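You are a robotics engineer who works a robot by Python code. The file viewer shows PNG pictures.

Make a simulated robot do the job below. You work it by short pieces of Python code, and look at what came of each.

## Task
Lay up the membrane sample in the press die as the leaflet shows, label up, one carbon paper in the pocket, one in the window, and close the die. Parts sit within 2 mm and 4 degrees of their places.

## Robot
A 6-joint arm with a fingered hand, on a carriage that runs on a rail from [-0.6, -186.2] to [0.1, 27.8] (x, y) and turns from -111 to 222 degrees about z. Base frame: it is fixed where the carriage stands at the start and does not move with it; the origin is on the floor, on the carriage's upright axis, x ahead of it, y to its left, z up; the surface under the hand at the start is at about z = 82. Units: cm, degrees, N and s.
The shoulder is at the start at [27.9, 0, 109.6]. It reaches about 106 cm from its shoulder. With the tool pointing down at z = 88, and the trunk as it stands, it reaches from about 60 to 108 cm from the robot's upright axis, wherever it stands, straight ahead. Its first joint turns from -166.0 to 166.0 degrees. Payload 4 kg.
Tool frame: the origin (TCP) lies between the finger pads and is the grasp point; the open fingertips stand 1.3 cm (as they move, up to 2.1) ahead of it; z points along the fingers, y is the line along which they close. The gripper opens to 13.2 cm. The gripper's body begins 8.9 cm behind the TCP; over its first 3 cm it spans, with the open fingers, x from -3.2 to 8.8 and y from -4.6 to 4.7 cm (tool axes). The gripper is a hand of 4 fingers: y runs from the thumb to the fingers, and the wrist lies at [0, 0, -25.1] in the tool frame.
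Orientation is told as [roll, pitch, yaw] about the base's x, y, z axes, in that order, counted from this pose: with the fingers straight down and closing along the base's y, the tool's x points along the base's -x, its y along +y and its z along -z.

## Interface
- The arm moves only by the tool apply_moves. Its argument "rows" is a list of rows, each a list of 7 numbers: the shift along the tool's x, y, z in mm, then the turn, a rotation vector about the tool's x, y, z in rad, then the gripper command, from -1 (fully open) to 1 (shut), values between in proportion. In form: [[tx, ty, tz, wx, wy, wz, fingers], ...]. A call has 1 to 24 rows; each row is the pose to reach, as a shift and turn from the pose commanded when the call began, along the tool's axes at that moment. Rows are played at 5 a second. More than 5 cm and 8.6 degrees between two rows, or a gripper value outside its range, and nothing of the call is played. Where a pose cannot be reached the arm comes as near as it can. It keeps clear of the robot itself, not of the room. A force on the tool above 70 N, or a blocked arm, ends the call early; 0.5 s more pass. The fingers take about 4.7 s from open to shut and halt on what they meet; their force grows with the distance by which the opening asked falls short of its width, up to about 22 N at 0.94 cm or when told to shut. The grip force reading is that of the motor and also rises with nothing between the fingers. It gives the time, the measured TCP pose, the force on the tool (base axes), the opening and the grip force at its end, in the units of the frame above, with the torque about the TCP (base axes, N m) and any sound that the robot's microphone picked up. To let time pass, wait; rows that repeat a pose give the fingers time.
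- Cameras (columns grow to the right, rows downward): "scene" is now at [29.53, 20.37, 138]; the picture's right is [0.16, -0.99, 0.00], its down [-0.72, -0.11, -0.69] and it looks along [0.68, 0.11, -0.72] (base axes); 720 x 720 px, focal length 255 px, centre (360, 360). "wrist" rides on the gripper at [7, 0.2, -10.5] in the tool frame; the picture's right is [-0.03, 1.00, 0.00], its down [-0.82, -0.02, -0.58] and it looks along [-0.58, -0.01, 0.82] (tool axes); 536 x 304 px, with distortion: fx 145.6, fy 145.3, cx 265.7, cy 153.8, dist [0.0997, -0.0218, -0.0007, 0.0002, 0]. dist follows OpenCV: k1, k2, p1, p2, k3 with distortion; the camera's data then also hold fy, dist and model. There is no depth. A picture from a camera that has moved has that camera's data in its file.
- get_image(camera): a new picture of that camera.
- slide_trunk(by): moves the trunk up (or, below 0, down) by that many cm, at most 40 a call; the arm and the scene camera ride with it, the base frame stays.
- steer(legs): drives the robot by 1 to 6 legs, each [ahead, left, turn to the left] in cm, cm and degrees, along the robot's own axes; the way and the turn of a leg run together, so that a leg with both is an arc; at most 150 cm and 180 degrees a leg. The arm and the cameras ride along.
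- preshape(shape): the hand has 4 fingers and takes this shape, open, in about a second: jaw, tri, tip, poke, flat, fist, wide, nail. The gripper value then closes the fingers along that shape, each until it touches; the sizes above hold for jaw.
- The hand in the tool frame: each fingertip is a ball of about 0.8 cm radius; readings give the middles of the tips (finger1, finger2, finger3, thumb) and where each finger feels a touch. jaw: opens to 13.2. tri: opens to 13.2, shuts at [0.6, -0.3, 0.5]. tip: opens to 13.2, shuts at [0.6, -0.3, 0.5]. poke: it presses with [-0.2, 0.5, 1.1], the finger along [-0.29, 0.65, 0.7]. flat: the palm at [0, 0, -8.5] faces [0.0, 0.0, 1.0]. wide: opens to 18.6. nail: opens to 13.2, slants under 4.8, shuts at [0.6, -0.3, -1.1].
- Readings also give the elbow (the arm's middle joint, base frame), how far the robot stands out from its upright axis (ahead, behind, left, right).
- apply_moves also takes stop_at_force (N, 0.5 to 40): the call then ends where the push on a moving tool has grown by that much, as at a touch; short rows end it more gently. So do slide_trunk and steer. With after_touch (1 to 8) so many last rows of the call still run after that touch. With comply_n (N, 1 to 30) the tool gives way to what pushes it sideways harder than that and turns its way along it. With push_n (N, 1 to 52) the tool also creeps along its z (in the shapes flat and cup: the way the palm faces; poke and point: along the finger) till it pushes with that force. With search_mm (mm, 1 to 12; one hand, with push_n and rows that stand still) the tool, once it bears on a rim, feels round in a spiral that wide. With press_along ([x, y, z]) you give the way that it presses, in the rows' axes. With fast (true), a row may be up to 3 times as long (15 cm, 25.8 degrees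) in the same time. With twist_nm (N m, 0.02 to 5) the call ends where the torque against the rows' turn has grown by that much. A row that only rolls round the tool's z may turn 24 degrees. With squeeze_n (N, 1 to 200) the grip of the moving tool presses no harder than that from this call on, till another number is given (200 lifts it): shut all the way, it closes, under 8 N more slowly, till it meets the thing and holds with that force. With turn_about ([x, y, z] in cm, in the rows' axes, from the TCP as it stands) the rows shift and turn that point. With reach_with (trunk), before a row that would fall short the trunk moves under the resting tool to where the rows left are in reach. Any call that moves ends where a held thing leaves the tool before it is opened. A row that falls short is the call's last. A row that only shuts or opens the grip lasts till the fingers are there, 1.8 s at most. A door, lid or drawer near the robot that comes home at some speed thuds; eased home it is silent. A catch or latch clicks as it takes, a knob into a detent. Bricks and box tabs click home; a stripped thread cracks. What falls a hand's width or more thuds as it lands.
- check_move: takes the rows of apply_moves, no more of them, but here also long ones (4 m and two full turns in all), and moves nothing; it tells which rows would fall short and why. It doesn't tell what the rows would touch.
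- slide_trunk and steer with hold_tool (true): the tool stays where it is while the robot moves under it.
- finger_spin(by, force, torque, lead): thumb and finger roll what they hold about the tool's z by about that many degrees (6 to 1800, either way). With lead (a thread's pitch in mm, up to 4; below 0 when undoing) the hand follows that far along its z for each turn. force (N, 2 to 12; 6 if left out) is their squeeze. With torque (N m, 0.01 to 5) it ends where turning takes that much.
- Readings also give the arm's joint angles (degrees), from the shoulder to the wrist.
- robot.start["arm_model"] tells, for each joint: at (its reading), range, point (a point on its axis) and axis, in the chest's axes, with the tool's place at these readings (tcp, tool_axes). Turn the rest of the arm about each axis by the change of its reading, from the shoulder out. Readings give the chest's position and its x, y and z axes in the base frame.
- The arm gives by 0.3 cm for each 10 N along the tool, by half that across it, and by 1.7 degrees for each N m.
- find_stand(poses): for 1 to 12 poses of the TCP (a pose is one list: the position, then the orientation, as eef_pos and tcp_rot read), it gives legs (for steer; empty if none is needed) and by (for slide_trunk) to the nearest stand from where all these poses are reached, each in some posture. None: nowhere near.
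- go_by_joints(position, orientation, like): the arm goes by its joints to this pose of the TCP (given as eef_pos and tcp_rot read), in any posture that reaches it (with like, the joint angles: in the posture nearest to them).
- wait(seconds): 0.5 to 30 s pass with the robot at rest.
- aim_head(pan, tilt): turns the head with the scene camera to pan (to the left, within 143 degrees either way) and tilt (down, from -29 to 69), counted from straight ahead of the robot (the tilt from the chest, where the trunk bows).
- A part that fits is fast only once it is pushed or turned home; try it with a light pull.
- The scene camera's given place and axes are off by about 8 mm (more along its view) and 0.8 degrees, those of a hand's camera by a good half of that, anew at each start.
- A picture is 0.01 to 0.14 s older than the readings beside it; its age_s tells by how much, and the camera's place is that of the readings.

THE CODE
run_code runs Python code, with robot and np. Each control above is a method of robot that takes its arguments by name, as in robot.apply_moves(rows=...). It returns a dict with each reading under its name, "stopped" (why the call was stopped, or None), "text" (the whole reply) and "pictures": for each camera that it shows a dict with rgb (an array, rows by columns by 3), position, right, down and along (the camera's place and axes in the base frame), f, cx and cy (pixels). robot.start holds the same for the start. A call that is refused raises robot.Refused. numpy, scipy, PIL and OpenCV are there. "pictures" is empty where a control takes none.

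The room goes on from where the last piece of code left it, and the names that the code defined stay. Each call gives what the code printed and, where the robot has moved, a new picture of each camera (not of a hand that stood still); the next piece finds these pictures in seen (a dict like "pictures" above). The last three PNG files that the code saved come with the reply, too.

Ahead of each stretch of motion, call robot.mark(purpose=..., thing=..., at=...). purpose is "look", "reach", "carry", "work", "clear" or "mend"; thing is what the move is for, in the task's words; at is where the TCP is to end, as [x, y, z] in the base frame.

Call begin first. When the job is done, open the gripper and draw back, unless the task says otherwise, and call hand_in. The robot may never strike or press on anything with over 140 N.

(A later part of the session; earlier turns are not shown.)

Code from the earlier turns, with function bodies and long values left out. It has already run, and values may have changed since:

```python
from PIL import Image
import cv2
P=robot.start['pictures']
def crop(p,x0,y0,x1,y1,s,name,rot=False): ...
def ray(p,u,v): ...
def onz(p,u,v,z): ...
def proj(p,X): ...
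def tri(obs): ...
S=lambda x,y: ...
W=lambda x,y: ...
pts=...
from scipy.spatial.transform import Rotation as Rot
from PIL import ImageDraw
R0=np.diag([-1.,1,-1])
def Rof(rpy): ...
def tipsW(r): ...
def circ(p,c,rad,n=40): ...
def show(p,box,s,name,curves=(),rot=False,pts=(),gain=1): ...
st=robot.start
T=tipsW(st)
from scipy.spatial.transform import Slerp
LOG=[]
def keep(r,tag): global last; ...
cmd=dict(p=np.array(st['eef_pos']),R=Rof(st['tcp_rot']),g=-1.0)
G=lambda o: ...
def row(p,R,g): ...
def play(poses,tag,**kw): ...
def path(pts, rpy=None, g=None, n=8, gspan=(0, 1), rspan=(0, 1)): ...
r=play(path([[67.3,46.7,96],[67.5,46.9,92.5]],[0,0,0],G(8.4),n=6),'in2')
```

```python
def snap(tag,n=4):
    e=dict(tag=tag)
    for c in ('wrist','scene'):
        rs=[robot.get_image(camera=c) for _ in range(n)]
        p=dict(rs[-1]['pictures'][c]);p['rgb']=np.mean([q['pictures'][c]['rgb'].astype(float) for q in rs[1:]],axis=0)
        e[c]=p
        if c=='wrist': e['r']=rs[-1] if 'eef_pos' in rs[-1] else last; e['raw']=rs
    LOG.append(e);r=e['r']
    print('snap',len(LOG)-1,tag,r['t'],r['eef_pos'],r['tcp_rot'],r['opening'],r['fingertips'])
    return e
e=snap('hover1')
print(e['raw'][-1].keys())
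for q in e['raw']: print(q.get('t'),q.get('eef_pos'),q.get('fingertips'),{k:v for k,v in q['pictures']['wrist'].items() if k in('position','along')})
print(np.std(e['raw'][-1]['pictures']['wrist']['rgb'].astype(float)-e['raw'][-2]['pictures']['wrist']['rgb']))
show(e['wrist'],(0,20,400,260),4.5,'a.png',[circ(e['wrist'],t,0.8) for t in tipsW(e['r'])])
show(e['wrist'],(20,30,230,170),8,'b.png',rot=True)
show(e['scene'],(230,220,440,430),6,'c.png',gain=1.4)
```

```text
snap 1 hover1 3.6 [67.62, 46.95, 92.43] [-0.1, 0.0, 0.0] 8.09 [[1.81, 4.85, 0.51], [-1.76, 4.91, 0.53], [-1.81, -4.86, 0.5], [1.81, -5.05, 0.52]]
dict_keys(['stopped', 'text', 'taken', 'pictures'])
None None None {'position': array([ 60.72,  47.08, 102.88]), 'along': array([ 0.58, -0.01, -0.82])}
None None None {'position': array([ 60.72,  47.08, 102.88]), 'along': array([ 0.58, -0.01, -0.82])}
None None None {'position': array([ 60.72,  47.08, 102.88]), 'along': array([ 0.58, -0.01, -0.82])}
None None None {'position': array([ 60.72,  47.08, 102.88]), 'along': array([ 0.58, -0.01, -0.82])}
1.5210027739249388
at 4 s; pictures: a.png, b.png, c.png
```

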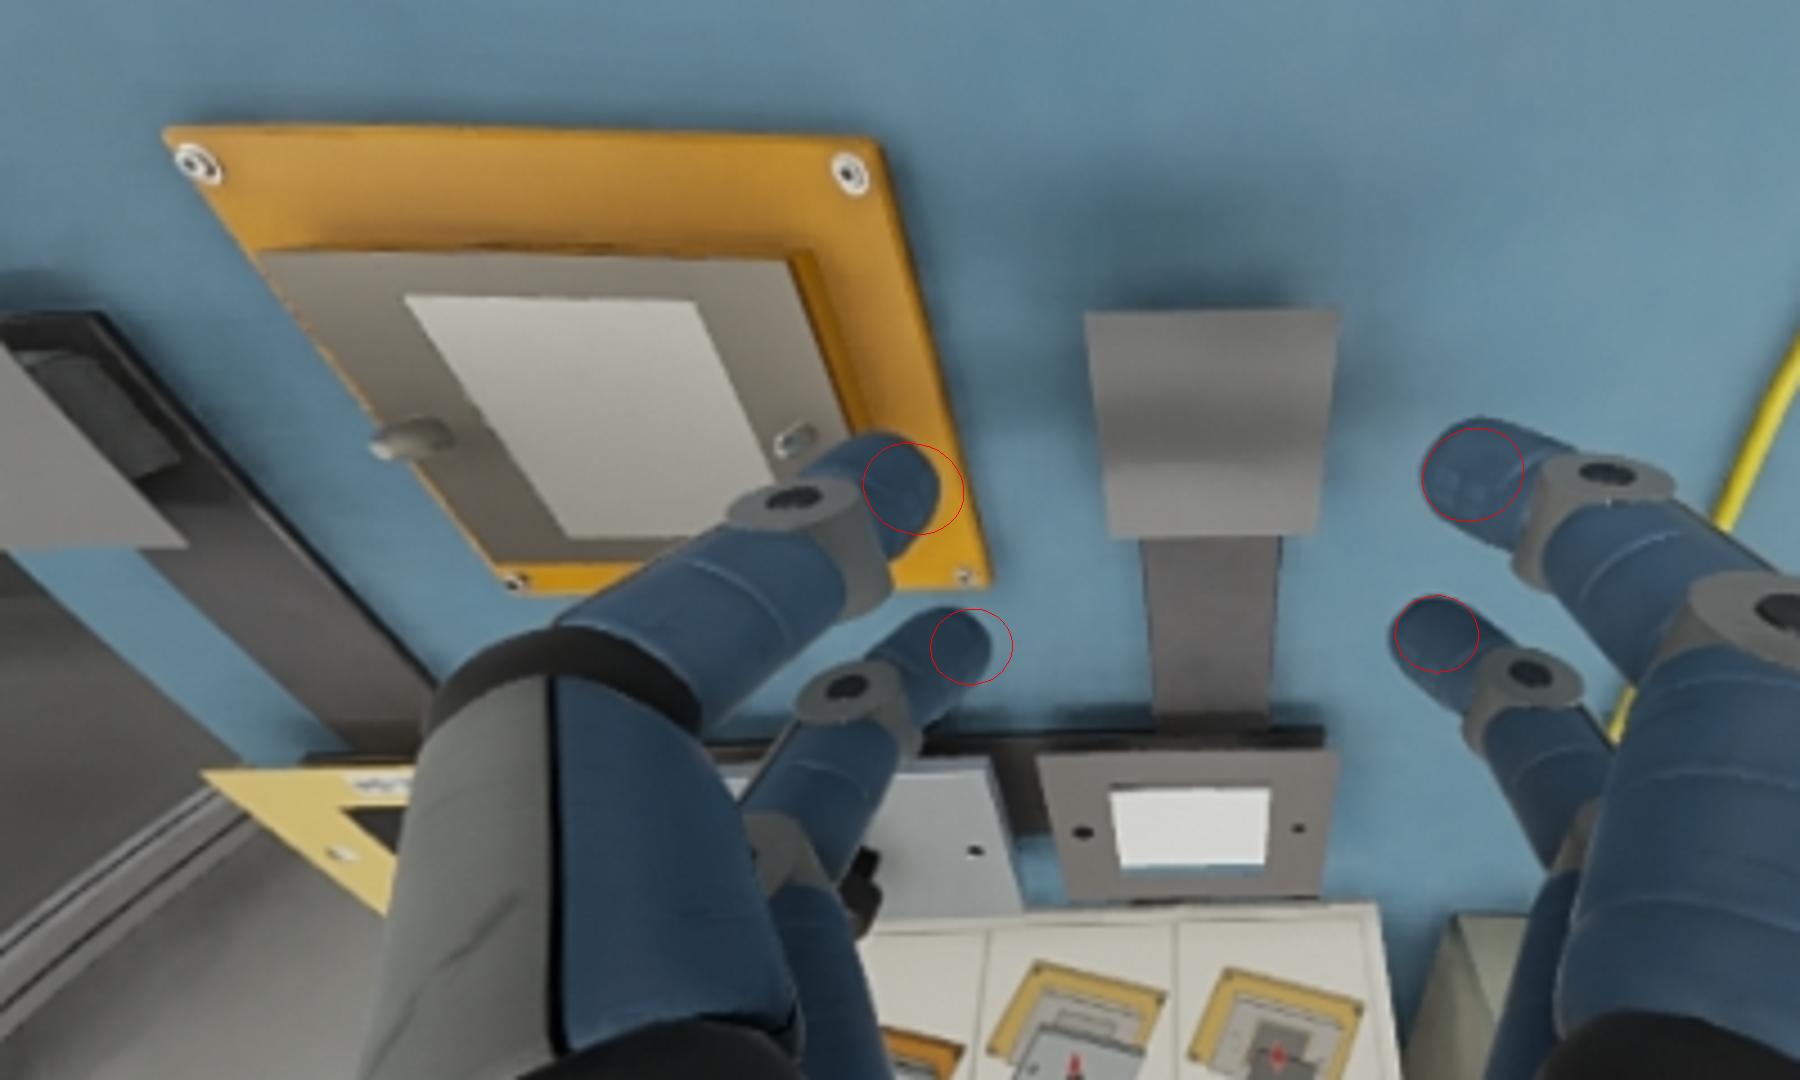

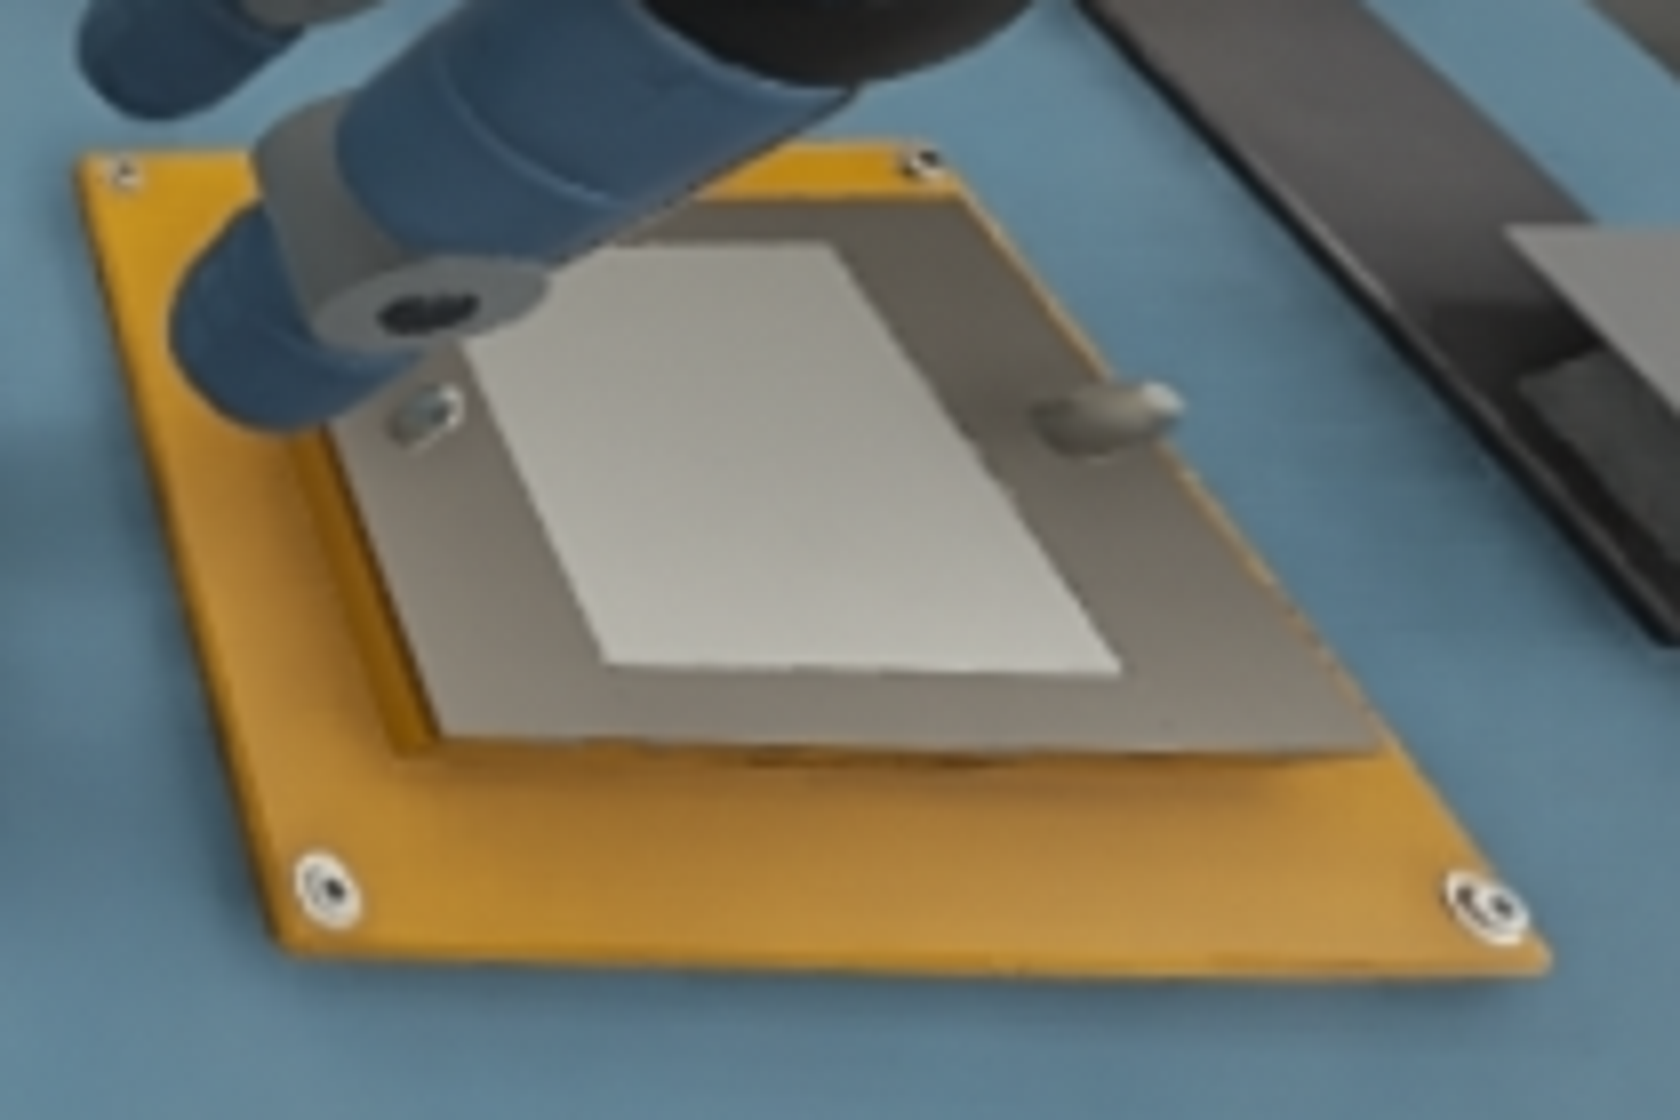

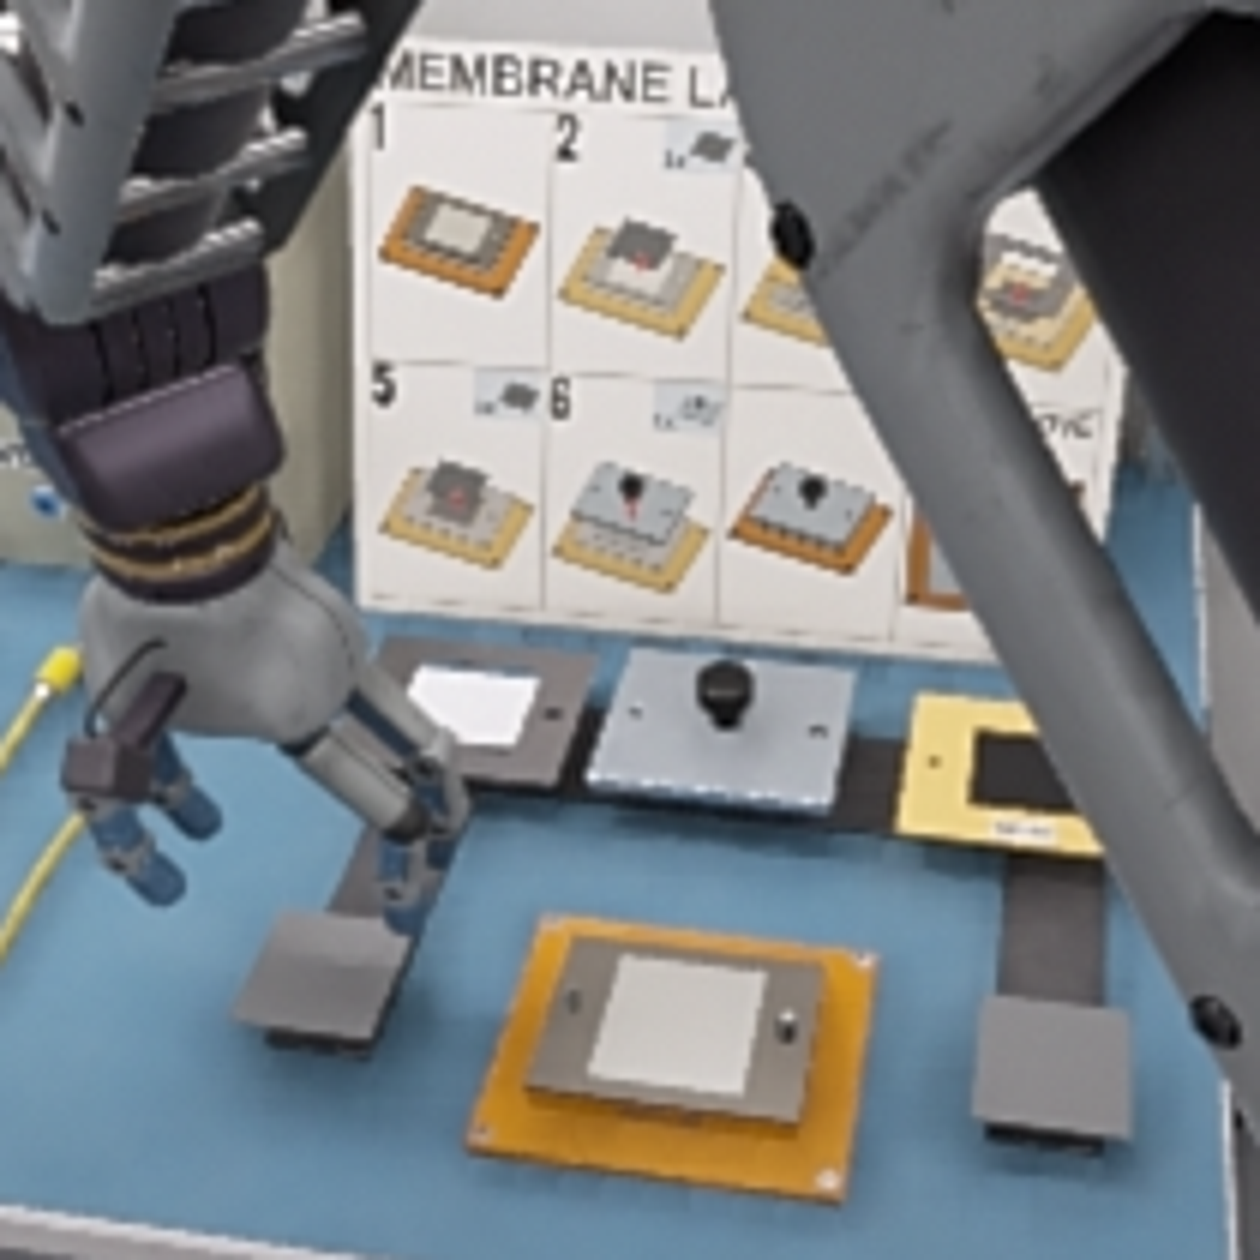

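```python
from scipy.ndimage import map_coordinates, spline_filter
from scipy.optimize import least_squares
def corr(p,d,dv=None):
    A=np.array([p['right'],p['down'],p['along']],float).T
    U,_,Vt=np.linalg.svd(A);A=U@Vt
    d=np.array(d,float)+(0 if dv is None else np.array(dv))
    B=A@Rot.from_rotvec(np.radians(d[3:])).as_matrix()
    q=dict(p);q['position']=np.array(p['position'])+A@d[:3];q['right'],q['down'],q['along']=B.T
    return q
def rectpts(q,side,t):
    # q: cx,cy,z,lx,ly,yaw[,tilt x, tilt y]; side 0:-x 1:+x 2:-y 3:+y
    side=np.asarray(side);t=np.asarray(t,float)
    a=np.where(side==0,-1,np.where(side==1,1,t))*q[3]/2
    b=np.where(side==2,-1,np.where(side==3,1,t))*q[4]/2
    Rm=Rot.from_euler('xyz',[q[6],q[7],q[5]] if len(q)>6 else [0,0,q[5]],degrees=True).as_matrix()
    return np.c_[a,b,0*a]@Rm.T+np.array(q[:3])
def outline(q):
    t=np.linspace(-1,1,12)
    return np.vstack([rectpts(q,[0]*12,t),rectpts(q,[3]*12,t),rectpts(q,[1]*12,-t),rectpts(q,[2]*12,-t)])
_sp={}
def samp(p,uv):
    k=id(p['rgb'])
    if k not in _sp: _sp[k]=(p['rgb'],[spline_filter(np.asarray(p['rgb'],float)[...,c]) for c in range(3)])
    return np.stack([map_coordinates(a,[uv[...,1],uv[...,0]],order=3,prefilter=False,mode='nearest') for a in _sp[k][1]],-1)
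def findedge(p,uv,nrm,w=2.5,minc=5):
    s=np.arange(-w-1.5,w+1.51,0.125)
    pr=samp(p,uv[:,None,:]+s[None,:,None]*nrm[:,None,:])
    g=np.linalg.norm(np.gradient(pr,s,axis=1),axis=2)
    out=np.zeros(len(uv));ok=np.zeros(len(uv),bool);ins=np.zeros((len(uv),3));outs=ins.copy()
    for i in range(len(uv)):
        gg=g[i]*(np.abs(s)<=w)*np.exp(-0.5*(s/(1.2*w))**2);j=gg.argmax()
        while 0<j<len(s)-1 and g[i,j+1]>g[i,j]: j+=1
        while 0<j<len(s)-1 and g[i,j-1]>g[i,j]: j-=1
        if abs(s[j])>=w or g[i,j]<minc: continue
        m=(np.abs(s-s[j])<=1.0);ww=np.clip(g[i]-0.5*g[i,j],0,None)*m
        out[i]=(ww*s).sum()/ww.sum();ok[i]=True
        ins[i]=pr[i,max(j-12,0)];outs[i]=pr[i,min(j+12,len(s)-1)]
    H,Wd=p['rgb'].shape[:2]
    ok&=(uv[:,0]>3)&(uv[:,0]<Wd-4)&(uv[:,1]>3)&(uv[:,1]<H-4)
    return uv+out[:,None]*nrm,ok,ins,outs
def handballs(r):
    B=[]
    for t in np.array(r['fingertips']):
        sg=np.sign(t[1]);y=abs(t[1])
        k=np.clip((7.4-y)/6.6,0,1)
        ch=[t,[t[0],sg*(y+1.6*k**.7-0.1),t[2]-2.0],[t[0],sg*(6.3-2.2*k),-4.6],[t[0],sg*3.6,-9]]
        rad=[0.98,1.25,1.45,1.5]
        for j in range(3):
            for u in np.linspace(0,1,7): B.append(np.r_[np.array(ch[j])*(1-u)+np.array(ch[j+1])*u,rad[j]*(1-u)+rad[j+1]*u])
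    B=np.array(B);B[:,:3]=np.array(r['eef_pos'])+B[:,:3]@Rof(r['tcp_rot']).T
    return B
def visible(p,X,r,cam):
    B=handballs(r)
    if cam=='scene':
        ex=np.array([[0,0,-12,5.5],[0,0,-18,5],[0,0,-25,6],[7,0,-11,3.]]);ex[:,:3]=np.array(r['eef_pos'])+ex[:,:3]@Rof(r['tcp_rot']).T
        B[:,3]+=0.3;B=np.vstack([B,ex])
    o=p['position'];d=X-o;d/=np.linalg.norm(d,axis=1)[:,None];c=B[:,:3]-o
    t=d@c.T;dist=np.sqrt(np.clip((c**2).sum(1)[None]-t**2,0,None))
    return ~((dist<B[:,3][None]+0.1)&(t>0)).any(1)
def measure(p,q,r,cam,w=2.5,sides=(0,1,2,3),minc=5):
    S_,T_,U_,N_=[],[],[],[]
    c=proj(p,q[:3])[0]
    for sd in sides:
        if ((rectpts(q,[sd,sd],[-1,1])-p['position'])@p['along']).min()<3: continue
        L=np.linalg.norm(np.diff(proj(p,rectpts(q,[sd,sd],[-1,1])),axis=0));n=int(np.clip(L/1.5,4,40))
        m=min(0.5,5/L);t=np.linspace(-1+m,1-m,n);X=rectpts(q,[sd]*n,t);uv=proj(p,X)
        d=proj(p,rectpts(q,[sd]*n,t+0.01))-uv;nr=np.c_[d[:,1],-d[:,0]];nr/=np.linalg.norm(nr,axis=1)[:,None]
        nr*=np.sign(((uv-c)*nr).sum(1))[:,None]
        u,ok,ins,outs=findedge(p,uv,nr,w,minc)
        if r is not None: ok&=visible(p,X,r,cam)
        if ok.sum()<3: continue
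        S_+=[sd]*ok.sum();T_+=list(t[ok]);U_+=list(u[ok]);N_+=list(nr[ok])
    return np.array(S_),np.array(T_),np.array(U_),np.array(N_)
# first: corner-based coarse adjustment
H=lambda x,y:(x/4.5-0.5,20+y/4.5-0.5)
h={'base NR':(162,126),'base NL':(878,138),'base FL':(990,588),'die NR':(256,251),'die NL':(786,261),'die FR':(498,564),'pk NR':(404,295),'pk NL':(694,302),'pk FR':(568,537),
'pL NR':(1085,312),'pL NL':(1340,309),'pL FL':(1317,534),'pL FR':(1111,537),'pR FL':(188,547),'fr NR':(1037,756),'fr NL':(1339,751),'fr FL':(1321,896),'fr FR':(1070,901)}
def res0(x):
    out=list(x[:3]/0.01)+list(x[3:6]/0.5)+list(x[6:9]/0.8)+list(x[9:12]/0.8)
    ps=corr(P['scene'],x[6:12]);p0=corr(P['wrist'],x[:6]);p1=corr(LOG[1]['wrist'],x[:6]);XX={}
    for k,(s,w) in pts.items():
        ob=[(ps,S(*s)[1]-.5,S(*s)[2]-.5),(p0,W(*w)[1]-.5,W(*w)[2]-.5)]+([(p1,*H(*h[k]))] if k in h else [])
        X,_=tri(ob);XX[k]=X
        for p,u,v in ob: out+=list((proj(p,X)[0]-[u,v])/0.4)
    res0.X=XX
    return np.array(out)
s0=least_squares(res0,np.zeros(12));print(s0.x,np.std(s0.fun));res0(s0.x)
for k,v in res0.X.items(): print(k,v)
```

```text
[-0.    0.    0.   -0.49  0.64  0.06 -0.65  0.48 -0.32 -0.02  0.    0.42] 0.5547306760027441
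base FL [73.92 39.57 83.33]
base FR [73.97 23.53 83.33]
base NR [61.15 23.65 82.74]
base NL [61.16 39.61 82.85]
die FL [71.75 37.39 84.79]
die FR [71.73 25.9  84.75]
die NR [63.48 25.87 84.58]
die NL [63.49 37.44 84.61]
pk FL [70.85 34.95 84.86]
pk FR [70.91 28.28 84.71]
pk NR [64.37 28.28 84.53]
pk NL [64.32 34.95 84.72]
pL FL [70.93 50.81 85.1 ]
pL FR [70.91 44.33 85.13]
pL NR [64.43 44.38 85.18]
pL NL [64.52 50.69 85.22]
pR FL [70.75 18.82 85.12]
pR NR [64.52 12.4  84.9 ]
pR NL [64.48 18.88 84.9 ]
fr FL [90.76 52.47 85.17]
fr FR [90.38 40.57 85.42]
fr NR [80.65 40.5  85.13]
fr NL [80.62 52.38 85.3 ]
top FL [90.34 38.71 86.14]
top FR [90.28 26.68 86.09]
top NR [80.33 26.85 86.18]
top NL [80.55 38.83 85.85]
mem FL [89.84 23.4  85.45]
mem NL [79.76 23.54 85.42]
knob [85.46 32.72 88.73]
at 4 s; pictures: none, as the robot has not moved
```

```python
OBJ={'base':[67.55,31.58,83.0,12.8,16,0],'die':[67.6,31.65,84.7,8.25,11.55,0],'pk':[67.6,31.62,84.7,6.6,6.6,0],'pL':[67.7,47.55,85.15,6.4,6.4,0],'pR':[67.65,15.65,85.0,6.4,6.4,0],
'fr':[85.6,46.48,85.25,10,11.9,0],'top':[85.4,32.77,86.1,10,12,0],'mem':[84.8,17.5,85.4,10,12,0]}
OBJ={k:np.array(v,float) for k,v in OBJ.items()}
CAL={'wrist':s0.x[:6].copy(),'scene':s0.x[6:].copy()};FR=[0.85];DV={}
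VIEW={(0,'wrist'):['die','pk','pL','pR','fr','mem'],(0,'scene'):['die','pk','pL','pR','fr','mem'],(1,'wrist'):['die','pk','pL','pR','fr']}
FVIEW=[(0,'wrist'),(1,'wrist')]
def cam(i,c): return corr(LOG[i][c],CAL[c],DV.get((i,c)))
def fingermeas(i,c,w=3):
    p=cam(i,c);r=LOG[i]['r'];out=[];Rt=Rof(r['tcp_rot'])
    for k,(t,tl) in enumerate(zip(tipsW(r),r['fingertips'])):
        X=circ(p,t,FR[0],48)[:-1];kk=np.clip((7.4-abs(tl[1]))/6.6,0,1)
        a=np.radians(5+50*kk**.7);ax=Rt@np.array([0,-np.sign(tl[1])*np.sin(a),np.cos(a)])
        m=((X-t)@ax>0.12)
        uv=proj(p,X[m]);nr=uv-proj(p,t);nr/=np.linalg.norm(nr,axis=1)[:,None]
        u,ok,_,_=findedge(p,uv,nr,w)
        out.append((t,u[ok]))
    return out
def rays(p,U):
    U=np.array(U,float).reshape(-1,2)
    if p.get('dist') is not None:
        K=np.array([[p['f'],0,p['cx']],[0,p['fy'],p['cy']],[0,0,1.]])
        xy=cv2.undistortPointsIter(U[:,None],K,np.array(p['dist']),None,None,(3,50,1e-9))[:,0]
    else: xy=(U-[p['cx'],p['cy']])/p['f']
    d=np.c_[xy,np.ones(len(xy))]@np.array([p['right'],p['down'],p['along']]);return d/np.linalg.norm(d,axis=1)[:,None]
def BA(w=2.5,fw=3,extra=None,verbose=True):
    M=[]
    for (i,c),names in VIEW.items():
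        for nm in names:
            sides=(0,1,2,3)
            if isinstance(nm,tuple): nm,sides=nm
            m=measure(cam(i,c),OBJ[nm],LOG[i]['r'],c,w,sides)
            if len(m[0]): M.append((i,c,nm,m))
    FM=[(i,c,fingermeas(i,c,fw)) for i,c in FVIEW]
    names=sorted({m[2] for m in M});views=[k for k in VIEW if k[1]=='wrist']
    x0=np.r_[CAL['wrist'],CAL['scene'],FR[0],np.concatenate([OBJ[n][:6] for n in names]),np.concatenate([DV.get(k,np.zeros(6)) for k in views])]
    def unp(x):
        o={n:x[13+6*j:19+6*j] for j,n in enumerate(names)};b=13+6*len(names)
        return {'wrist':x[:6],'scene':x[6:12]},x[12],o,{k:x[b+6*j:b+6*j+6] for j,k in enumerate(views)}
    def f(x,det=False):
        C,fr,o,dv=unp(x);out=[x[:3]/0.5,x[3:6]/0.5,x[6:9]/0.8,x[9:12]/0.8,[(fr-0.85)/0.1]]
        for k in views: out.append(dv[k]/np.array([.02]*3+[.04]*3))
        for n in names: out.append((o[n]-OBJ[n][:6])/2)
        if 'pk' in o: out.append([(o['pk'][2]-o['die'][2])/0.02])
        if extra: out.append(extra(o))
        PP={k:corr(LOG[k[0]][k[1]],C[k[1]],dv.get(k)) for k in set(VIEW)|set(FVIEW)}
        for i,c,nm,(S_,T_,U_,N_) in M:
            e=((proj(PP[i,c],rectpts(o[nm],S_,T_))-U_)*N_).sum(1)
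            if det: print(i,c,nm,[(int(s),int((S_==s).sum()),round(float(np.median(e[S_==s])),2)) for s in np.unique(S_)],round(float(np.median(abs(e))),2))
            out.append(np.sign(e)*np.sqrt(np.log1p((e/0.35)**2))*0.35/0.6)
        for i,c,fm in FM:
            p=PP[i,c]
            for t,U in fm:
                if len(U)==0: continue
                e=np.linalg.norm(np.cross(rays(p,U),t-p['position']),axis=1)-fr
                if det: print('  finger',i,c,len(e),round(float(e.mean()),3),round(float(e.std()),3))
                out.append(np.sign(e)*np.sqrt(np.log1p((e/0.08)**2))*0.08/0.15)
        return np.concatenate(out)
    s=least_squares(f,x0,max_nfev=40)
    if verbose: f(s.x,True)
    C,fr,o,dv=unp(s.x);CAL.update(C);FR[0]=fr;OBJ.update(o);DV.update(dv)
    sd=np.sqrt(np.diag(np.linalg.inv(s.jac.T@s.jac)));BA.M=M;BA.FM=FM
    if verbose is not None:
        print('wrist',C['wrist'],sd[:6],'scene',C['scene'],'fr',fr)
        for j,n in enumerate(names): print(n,o[n],sd[13+6*j:19+6*j])
# start the camera's shift from the fingertips
CAL['wrist'][0]+=0.15
for k in OBJ: OBJ[k][1]+=0.15
CAL['scene'][0]-=0.15
BA(verbose=None,fw=4);BA(verbose=None);BA(w=1.5,fw=2)
def over(i,c,box,s,name,**kw):
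    p=cam(i,c);ms=[m for m in BA.M if m[0]==i and m[1]==c]
    pp=[u for m in ms for u in m[3][2]]+[u for f in BA.FM if f[0]==i and f[1]==c for t,U in f[2] for u in U]
    show(p,box,s,name,[outline(OBJ[m[2]]) for m in ms]+[circ(p,t,FR[0]) for t in tipsW(LOG[i]['r'])],pts=pp,**kw)
over(1,'wrist',(0,20,400,260),4.5,'a.png');over(0,'wrist',(100,60,440,240),5,'b.png');over(0,'scene',(190,250,440,430),7,'c.png',gain=1.4)
```

```text
0 wrist die [(0, 32, 0.08), (1, 27, -0.01), (2, 22, -0.02), (3, 21, 0.02)] 0.12
0 wrist pk [(0, 17, 0.06), (1, 15, 0.03), (2, 17, 0.01), (3, 17, -0.08)] 0.12
0 wrist pL [(0, 17, -0.23), (1, 15, -0.02), (2, 16, 0.21), (3, 17, 0.04)] 0.11
0 wrist pR [(0, 18, 0.05), (1, 3, -0.01), (2, 17, -0.01), (3, 18, -0.02)] 0.06
0 wrist fr [(0, 25, 0.05), (1, 22, 0.11), (2, 15, -0.08), (3, 16, 0.12)] 0.12
0 wrist mem [(0, 23, 0.06), (1, 15, 0.08), (3, 17, 0.02)] 0.09
0 scene die [(0, 30, 0.06), (1, 28, 0.02), (2, 17, 0.1), (3, 17, -0.03)] 0.14
0 scene pk [(0, 17, 0.04), (1, 16, -0.03), (2, 13, -0.13), (3, 13, -0.02)] 0.11
0 scene pL [(0, 16, -0.07), (1, 15, -0.13), (2, 13, -0.12), (3, 13, -0.18)] 0.13
0 scene pR [(0, 17, -0.06), (1, 16, -0.13), (2, 14, 0.04), (3, 13, 0.02)] 0.12
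0 scene fr [(0, 26, -0.06), (1, 23, 0.02), (2, 15, -0.07), (3, 15, -0.01)] 0.1
0 scene mem [(0, 28, -0.04), (1, 26, -0.0), (2, 16, 0.03), (3, 15, -0.01)] 0.07
1 wrist die [(0, 40, -0.02), (1, 3, -0.12), (2, 39, 0.02), (3, 19, 0.02)] 0.1
1 wrist pk [(0, 40, 0.0), (2, 40, 0.02), (3, 21, 0.02)] 0.06
1 wrist pL [(0, 38, 0.03), (1, 30, 0.04), (2, 33, 0.02), (3, 33, 0.02)] 0.1
1 wrist pR [(1, 25, 0.08), (3, 33, -0.02)] 0.11
1 wrist fr [(0, 40, 0.04), (1, 26, -0.12), (2, 22, 0.05), (3, 21, -0.04)] 0.12
  finger 0 wrist 19 0.027 0.015
  finger 0 wrist 20 -0.016 0.018
  finger 0 wrist 18 0.055 0.102
  finger 0 wrist 19 0.035 0.032
  finger 1 wrist 20 -0.008 0.027
  finger 1 wrist 21 -0.003 0.025
  finger 1 wrist 20 -0.031 0.037
  finger 1 wrist 20 -0.005 0.02
wrist [ 0.11 -0.16  0.6  -0.52  0.52 -0.14] [0.04 0.05 0.08 0.1  0.12 0.15] scene [-0.46  0.63  0.18 -0.03 -0.05  0.13] fr 0.8548010477808439
die [67.93 31.54 84.03  8.42 11.69 -0.04] [0.07 0.05 0.11 0.04 0.04 0.22]
fr [85.95 46.55 84.57 10.16 12.07 -0.02] [0.11 0.07 0.12 0.06 0.05 0.3 ]
mem [85.22 17.41 84.72 10.25 12.11 -0.17] [0.17 0.1  0.17 0.07 0.07 0.45]
pL [67.97 47.59 84.43  6.47  6.44 -0.07] [0.06 0.03 0.14 0.04 0.04 0.28]
pR [67.9  15.55 84.52  6.46  6.42  0.01] [0.11 0.08 0.11 0.04 0.04 0.43]
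pk [67.92 31.56 84.03  6.57  6.55 -0.07] [0.07 0.05 0.11 0.05 0.03 0.27]
at 4 s; pictures: a.png, b.png, c.png
```

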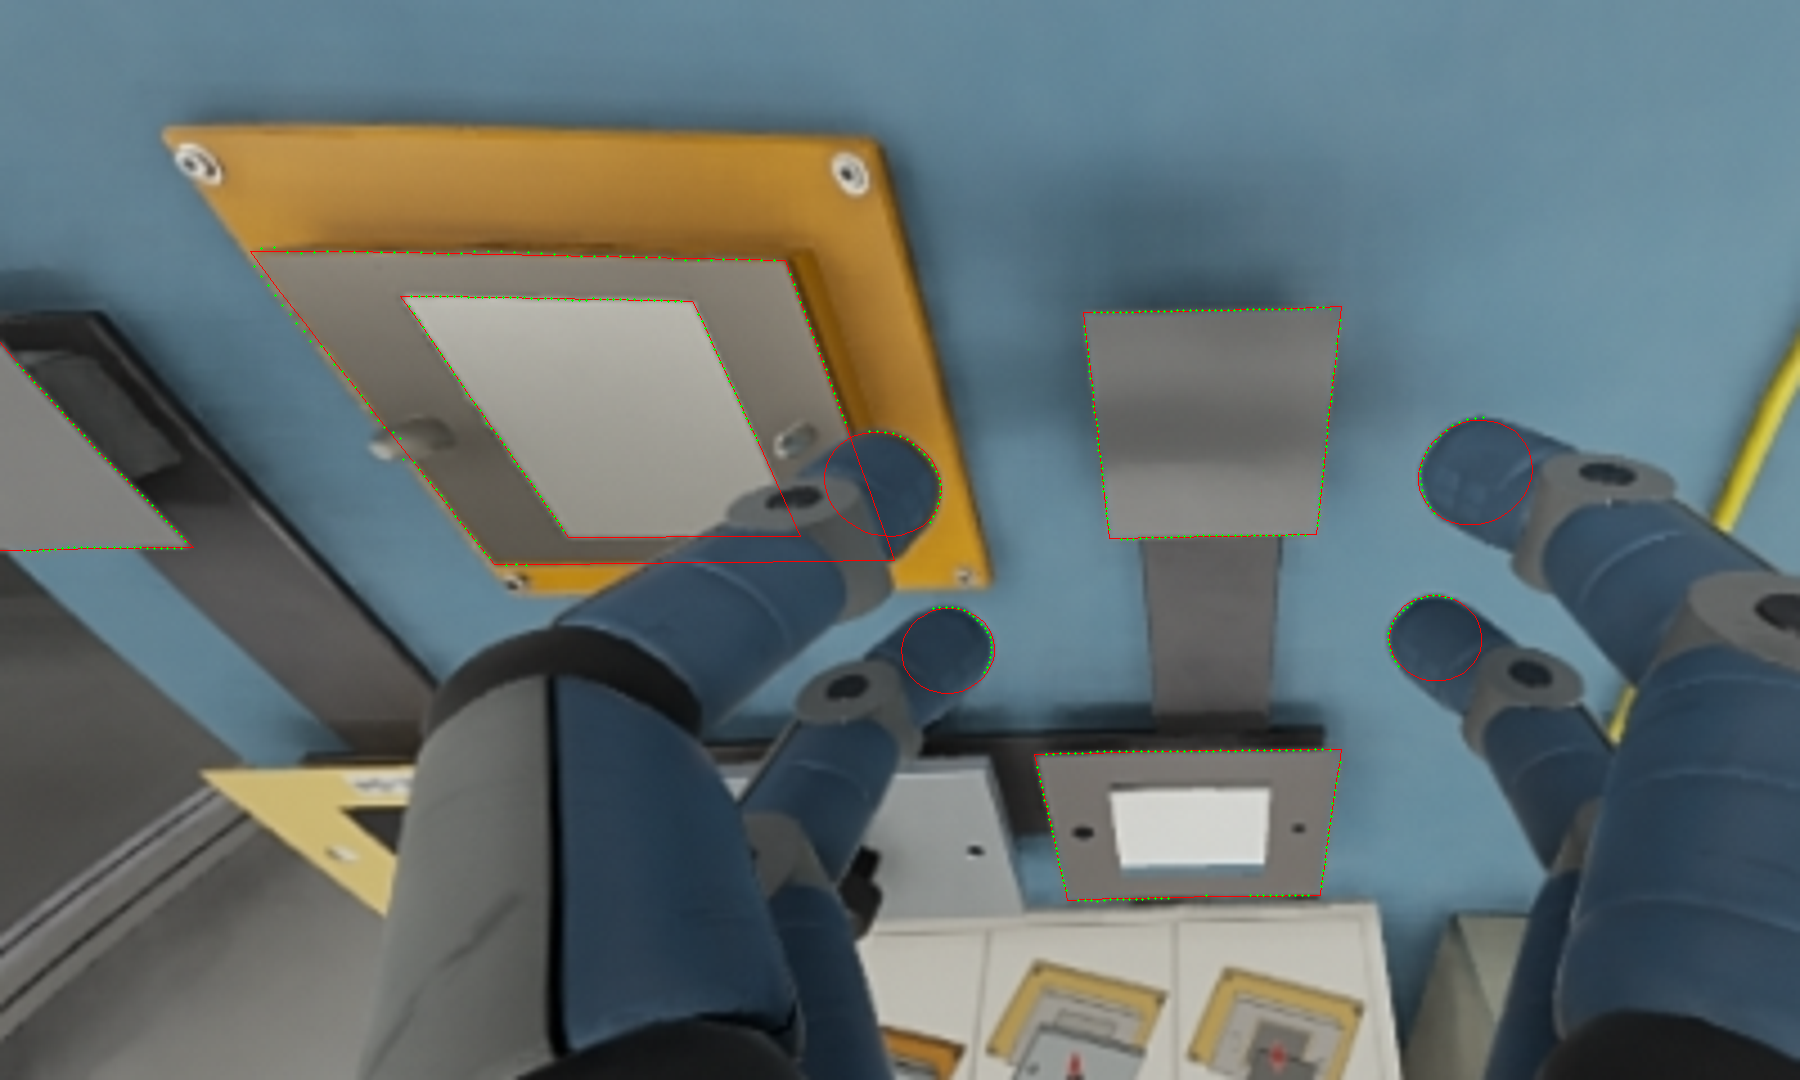

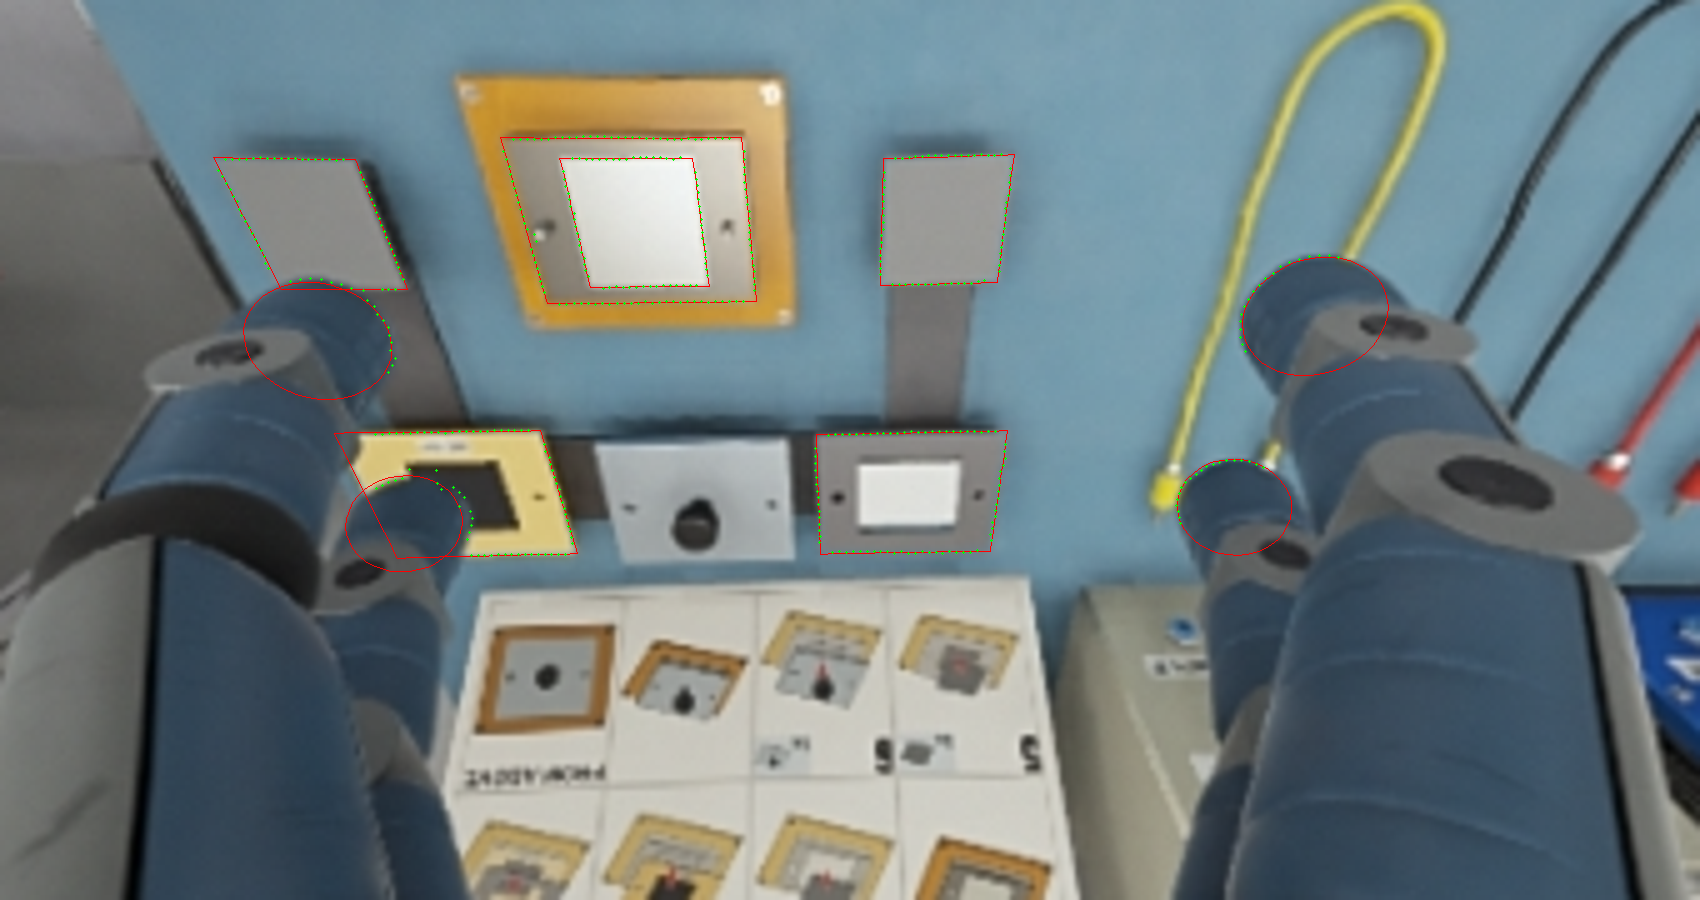

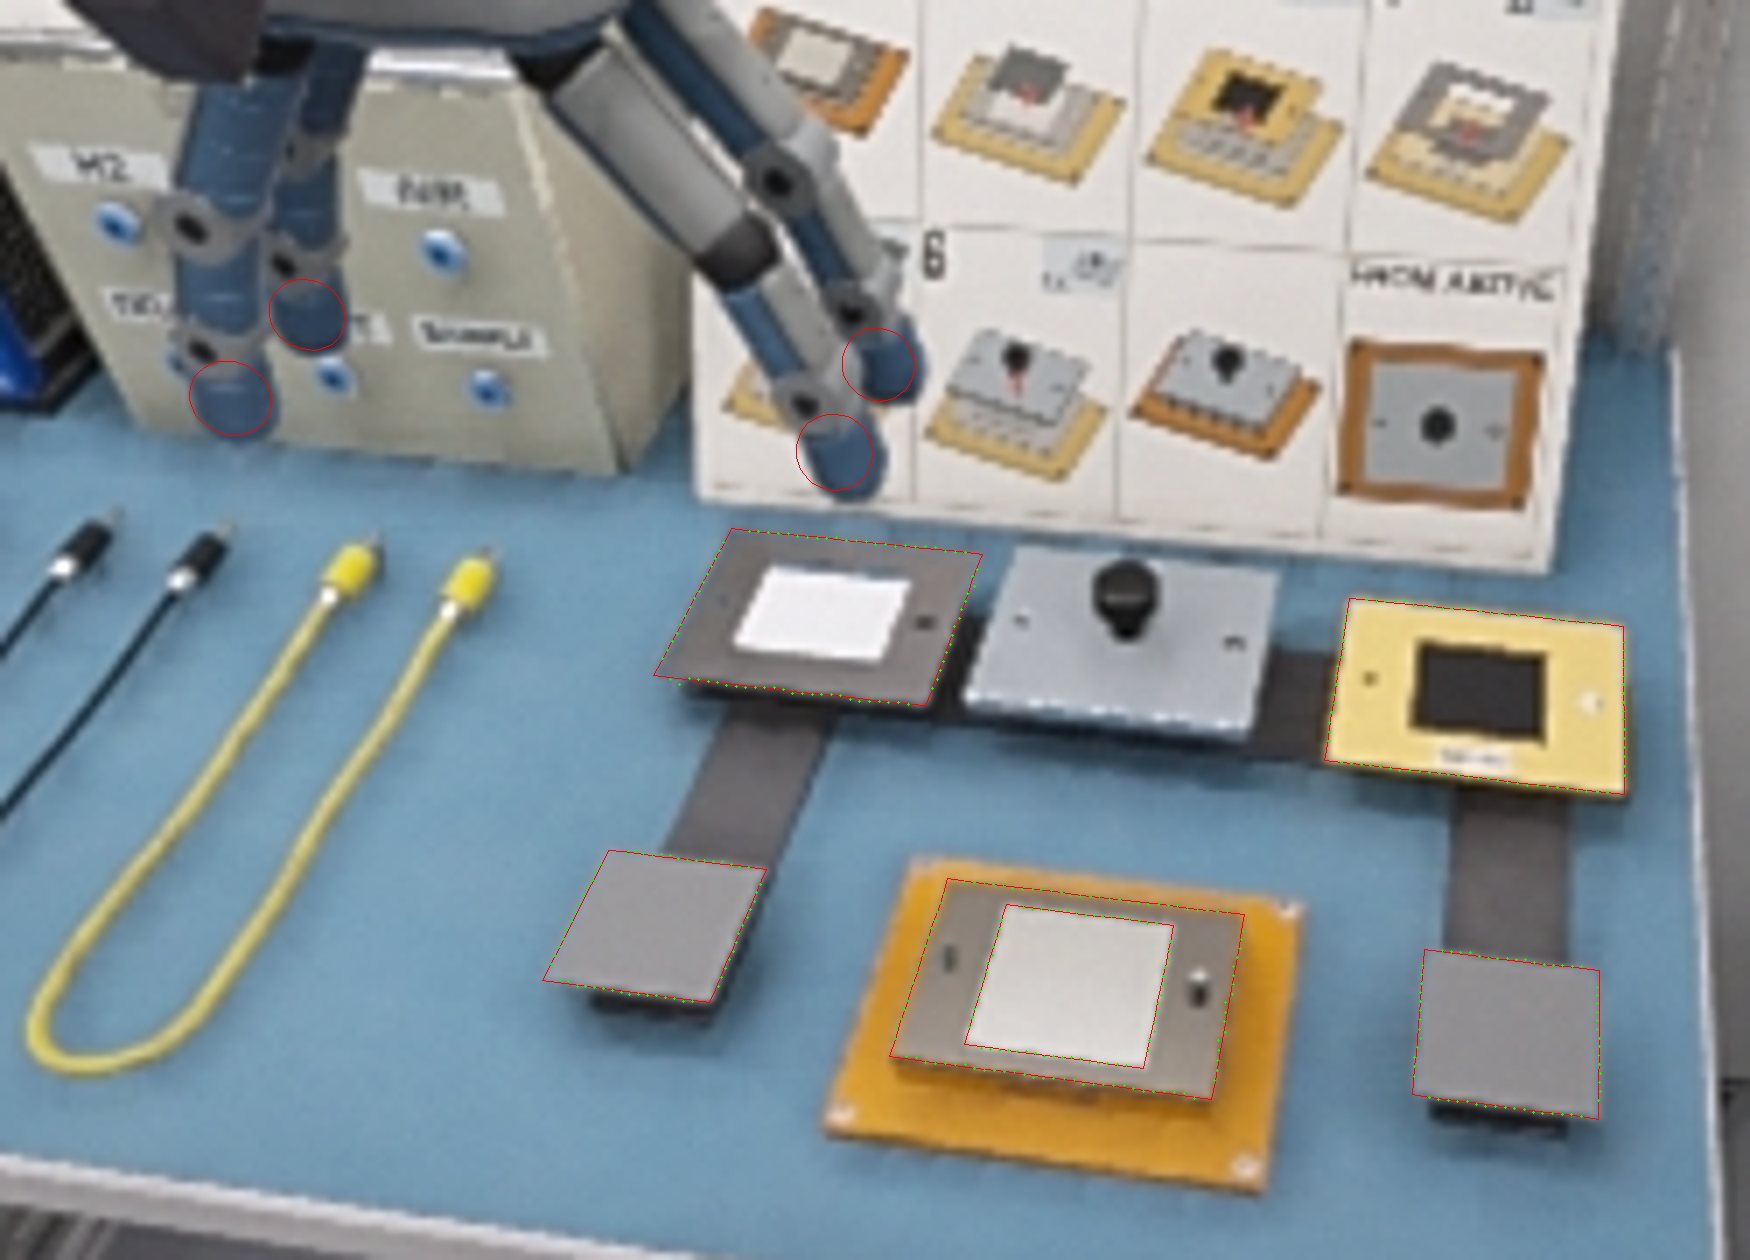

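```python
FVIEW+= [(0,'scene'),(1,'scene')]
BA(verbose=None,w=1.5,fw=2.5);BA(w=1.5,fw=1.5,verbose=False)
q=OBJ['pL']
robot.mark(purpose='reach',thing='first carbon paper',at=[q[0],q[1],85.2])
r=play(path([[q[0]-0.1,q[1]-0.04,89],[q[0]-0.1,q[1]-0.04,85.3]],[0,0,0],G(7.6),n=6,gspan=(0.2,0.9)),'down1',squeeze_n=2)
e=snap('atpaper1')
p=cam(2,'wrist')
show(p,(0,0,400,260),4.5,'a.png',[outline(OBJ[k]) for k in('pL','pk','die','fr')]+[circ(p,t,FR[0]) for t in tipsW(e['r'])])
```

```text
wrist [ 0.14 -0.11  0.55 -0.43  0.48 -0.14] [0.04 0.04 0.07 0.09 0.11 0.13] scene [-1.02  0.1   0.03 -0.43  0.35  0.12] fr 0.8251415025705033
die [67.87 31.59 84.16  8.39 11.66 -0.04] [0.06 0.04 0.08 0.03 0.04 0.2 ]
fr [85.9  46.54 84.6  10.12 12.06 -0.06] [0.1  0.06 0.11 0.06 0.05 0.28]
mem [85.18 17.4  84.77 10.21 12.16 -0.16] [0.16 0.08 0.16 0.07 0.07 0.43]
pL [67.89 47.59 84.61  6.42  6.4  -0.1 ] [0.05 0.03 0.1  0.03 0.03 0.26]
pR [67.84 15.61 84.64  6.45  6.43  0.05] [0.09 0.06 0.1  0.04 0.04 0.42]
pk [67.86 31.62 84.16  6.55  6.54 -0.06] [0.06 0.04 0.08 0.04 0.03 0.26]
1 down1 t 5.2 pos [67.59, 47.46, 85.26] rot [-0.1, 0.0, 0.0] F [-0.7, 0.0, 0.0] open 7.57 gf 0.0 stop None
snap 2 atpaper1 5.2 [67.59, 47.46, 85.26] [-0.1, 0.0, 0.0] 7.57 [[1.79, 4.56, 0.53], [-1.81, 4.64, 0.46], [-1.79, -4.54, 0.55], [1.78, -4.57, 0.52]]
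at 5 s; pictures: scene, wrist, a.png
```

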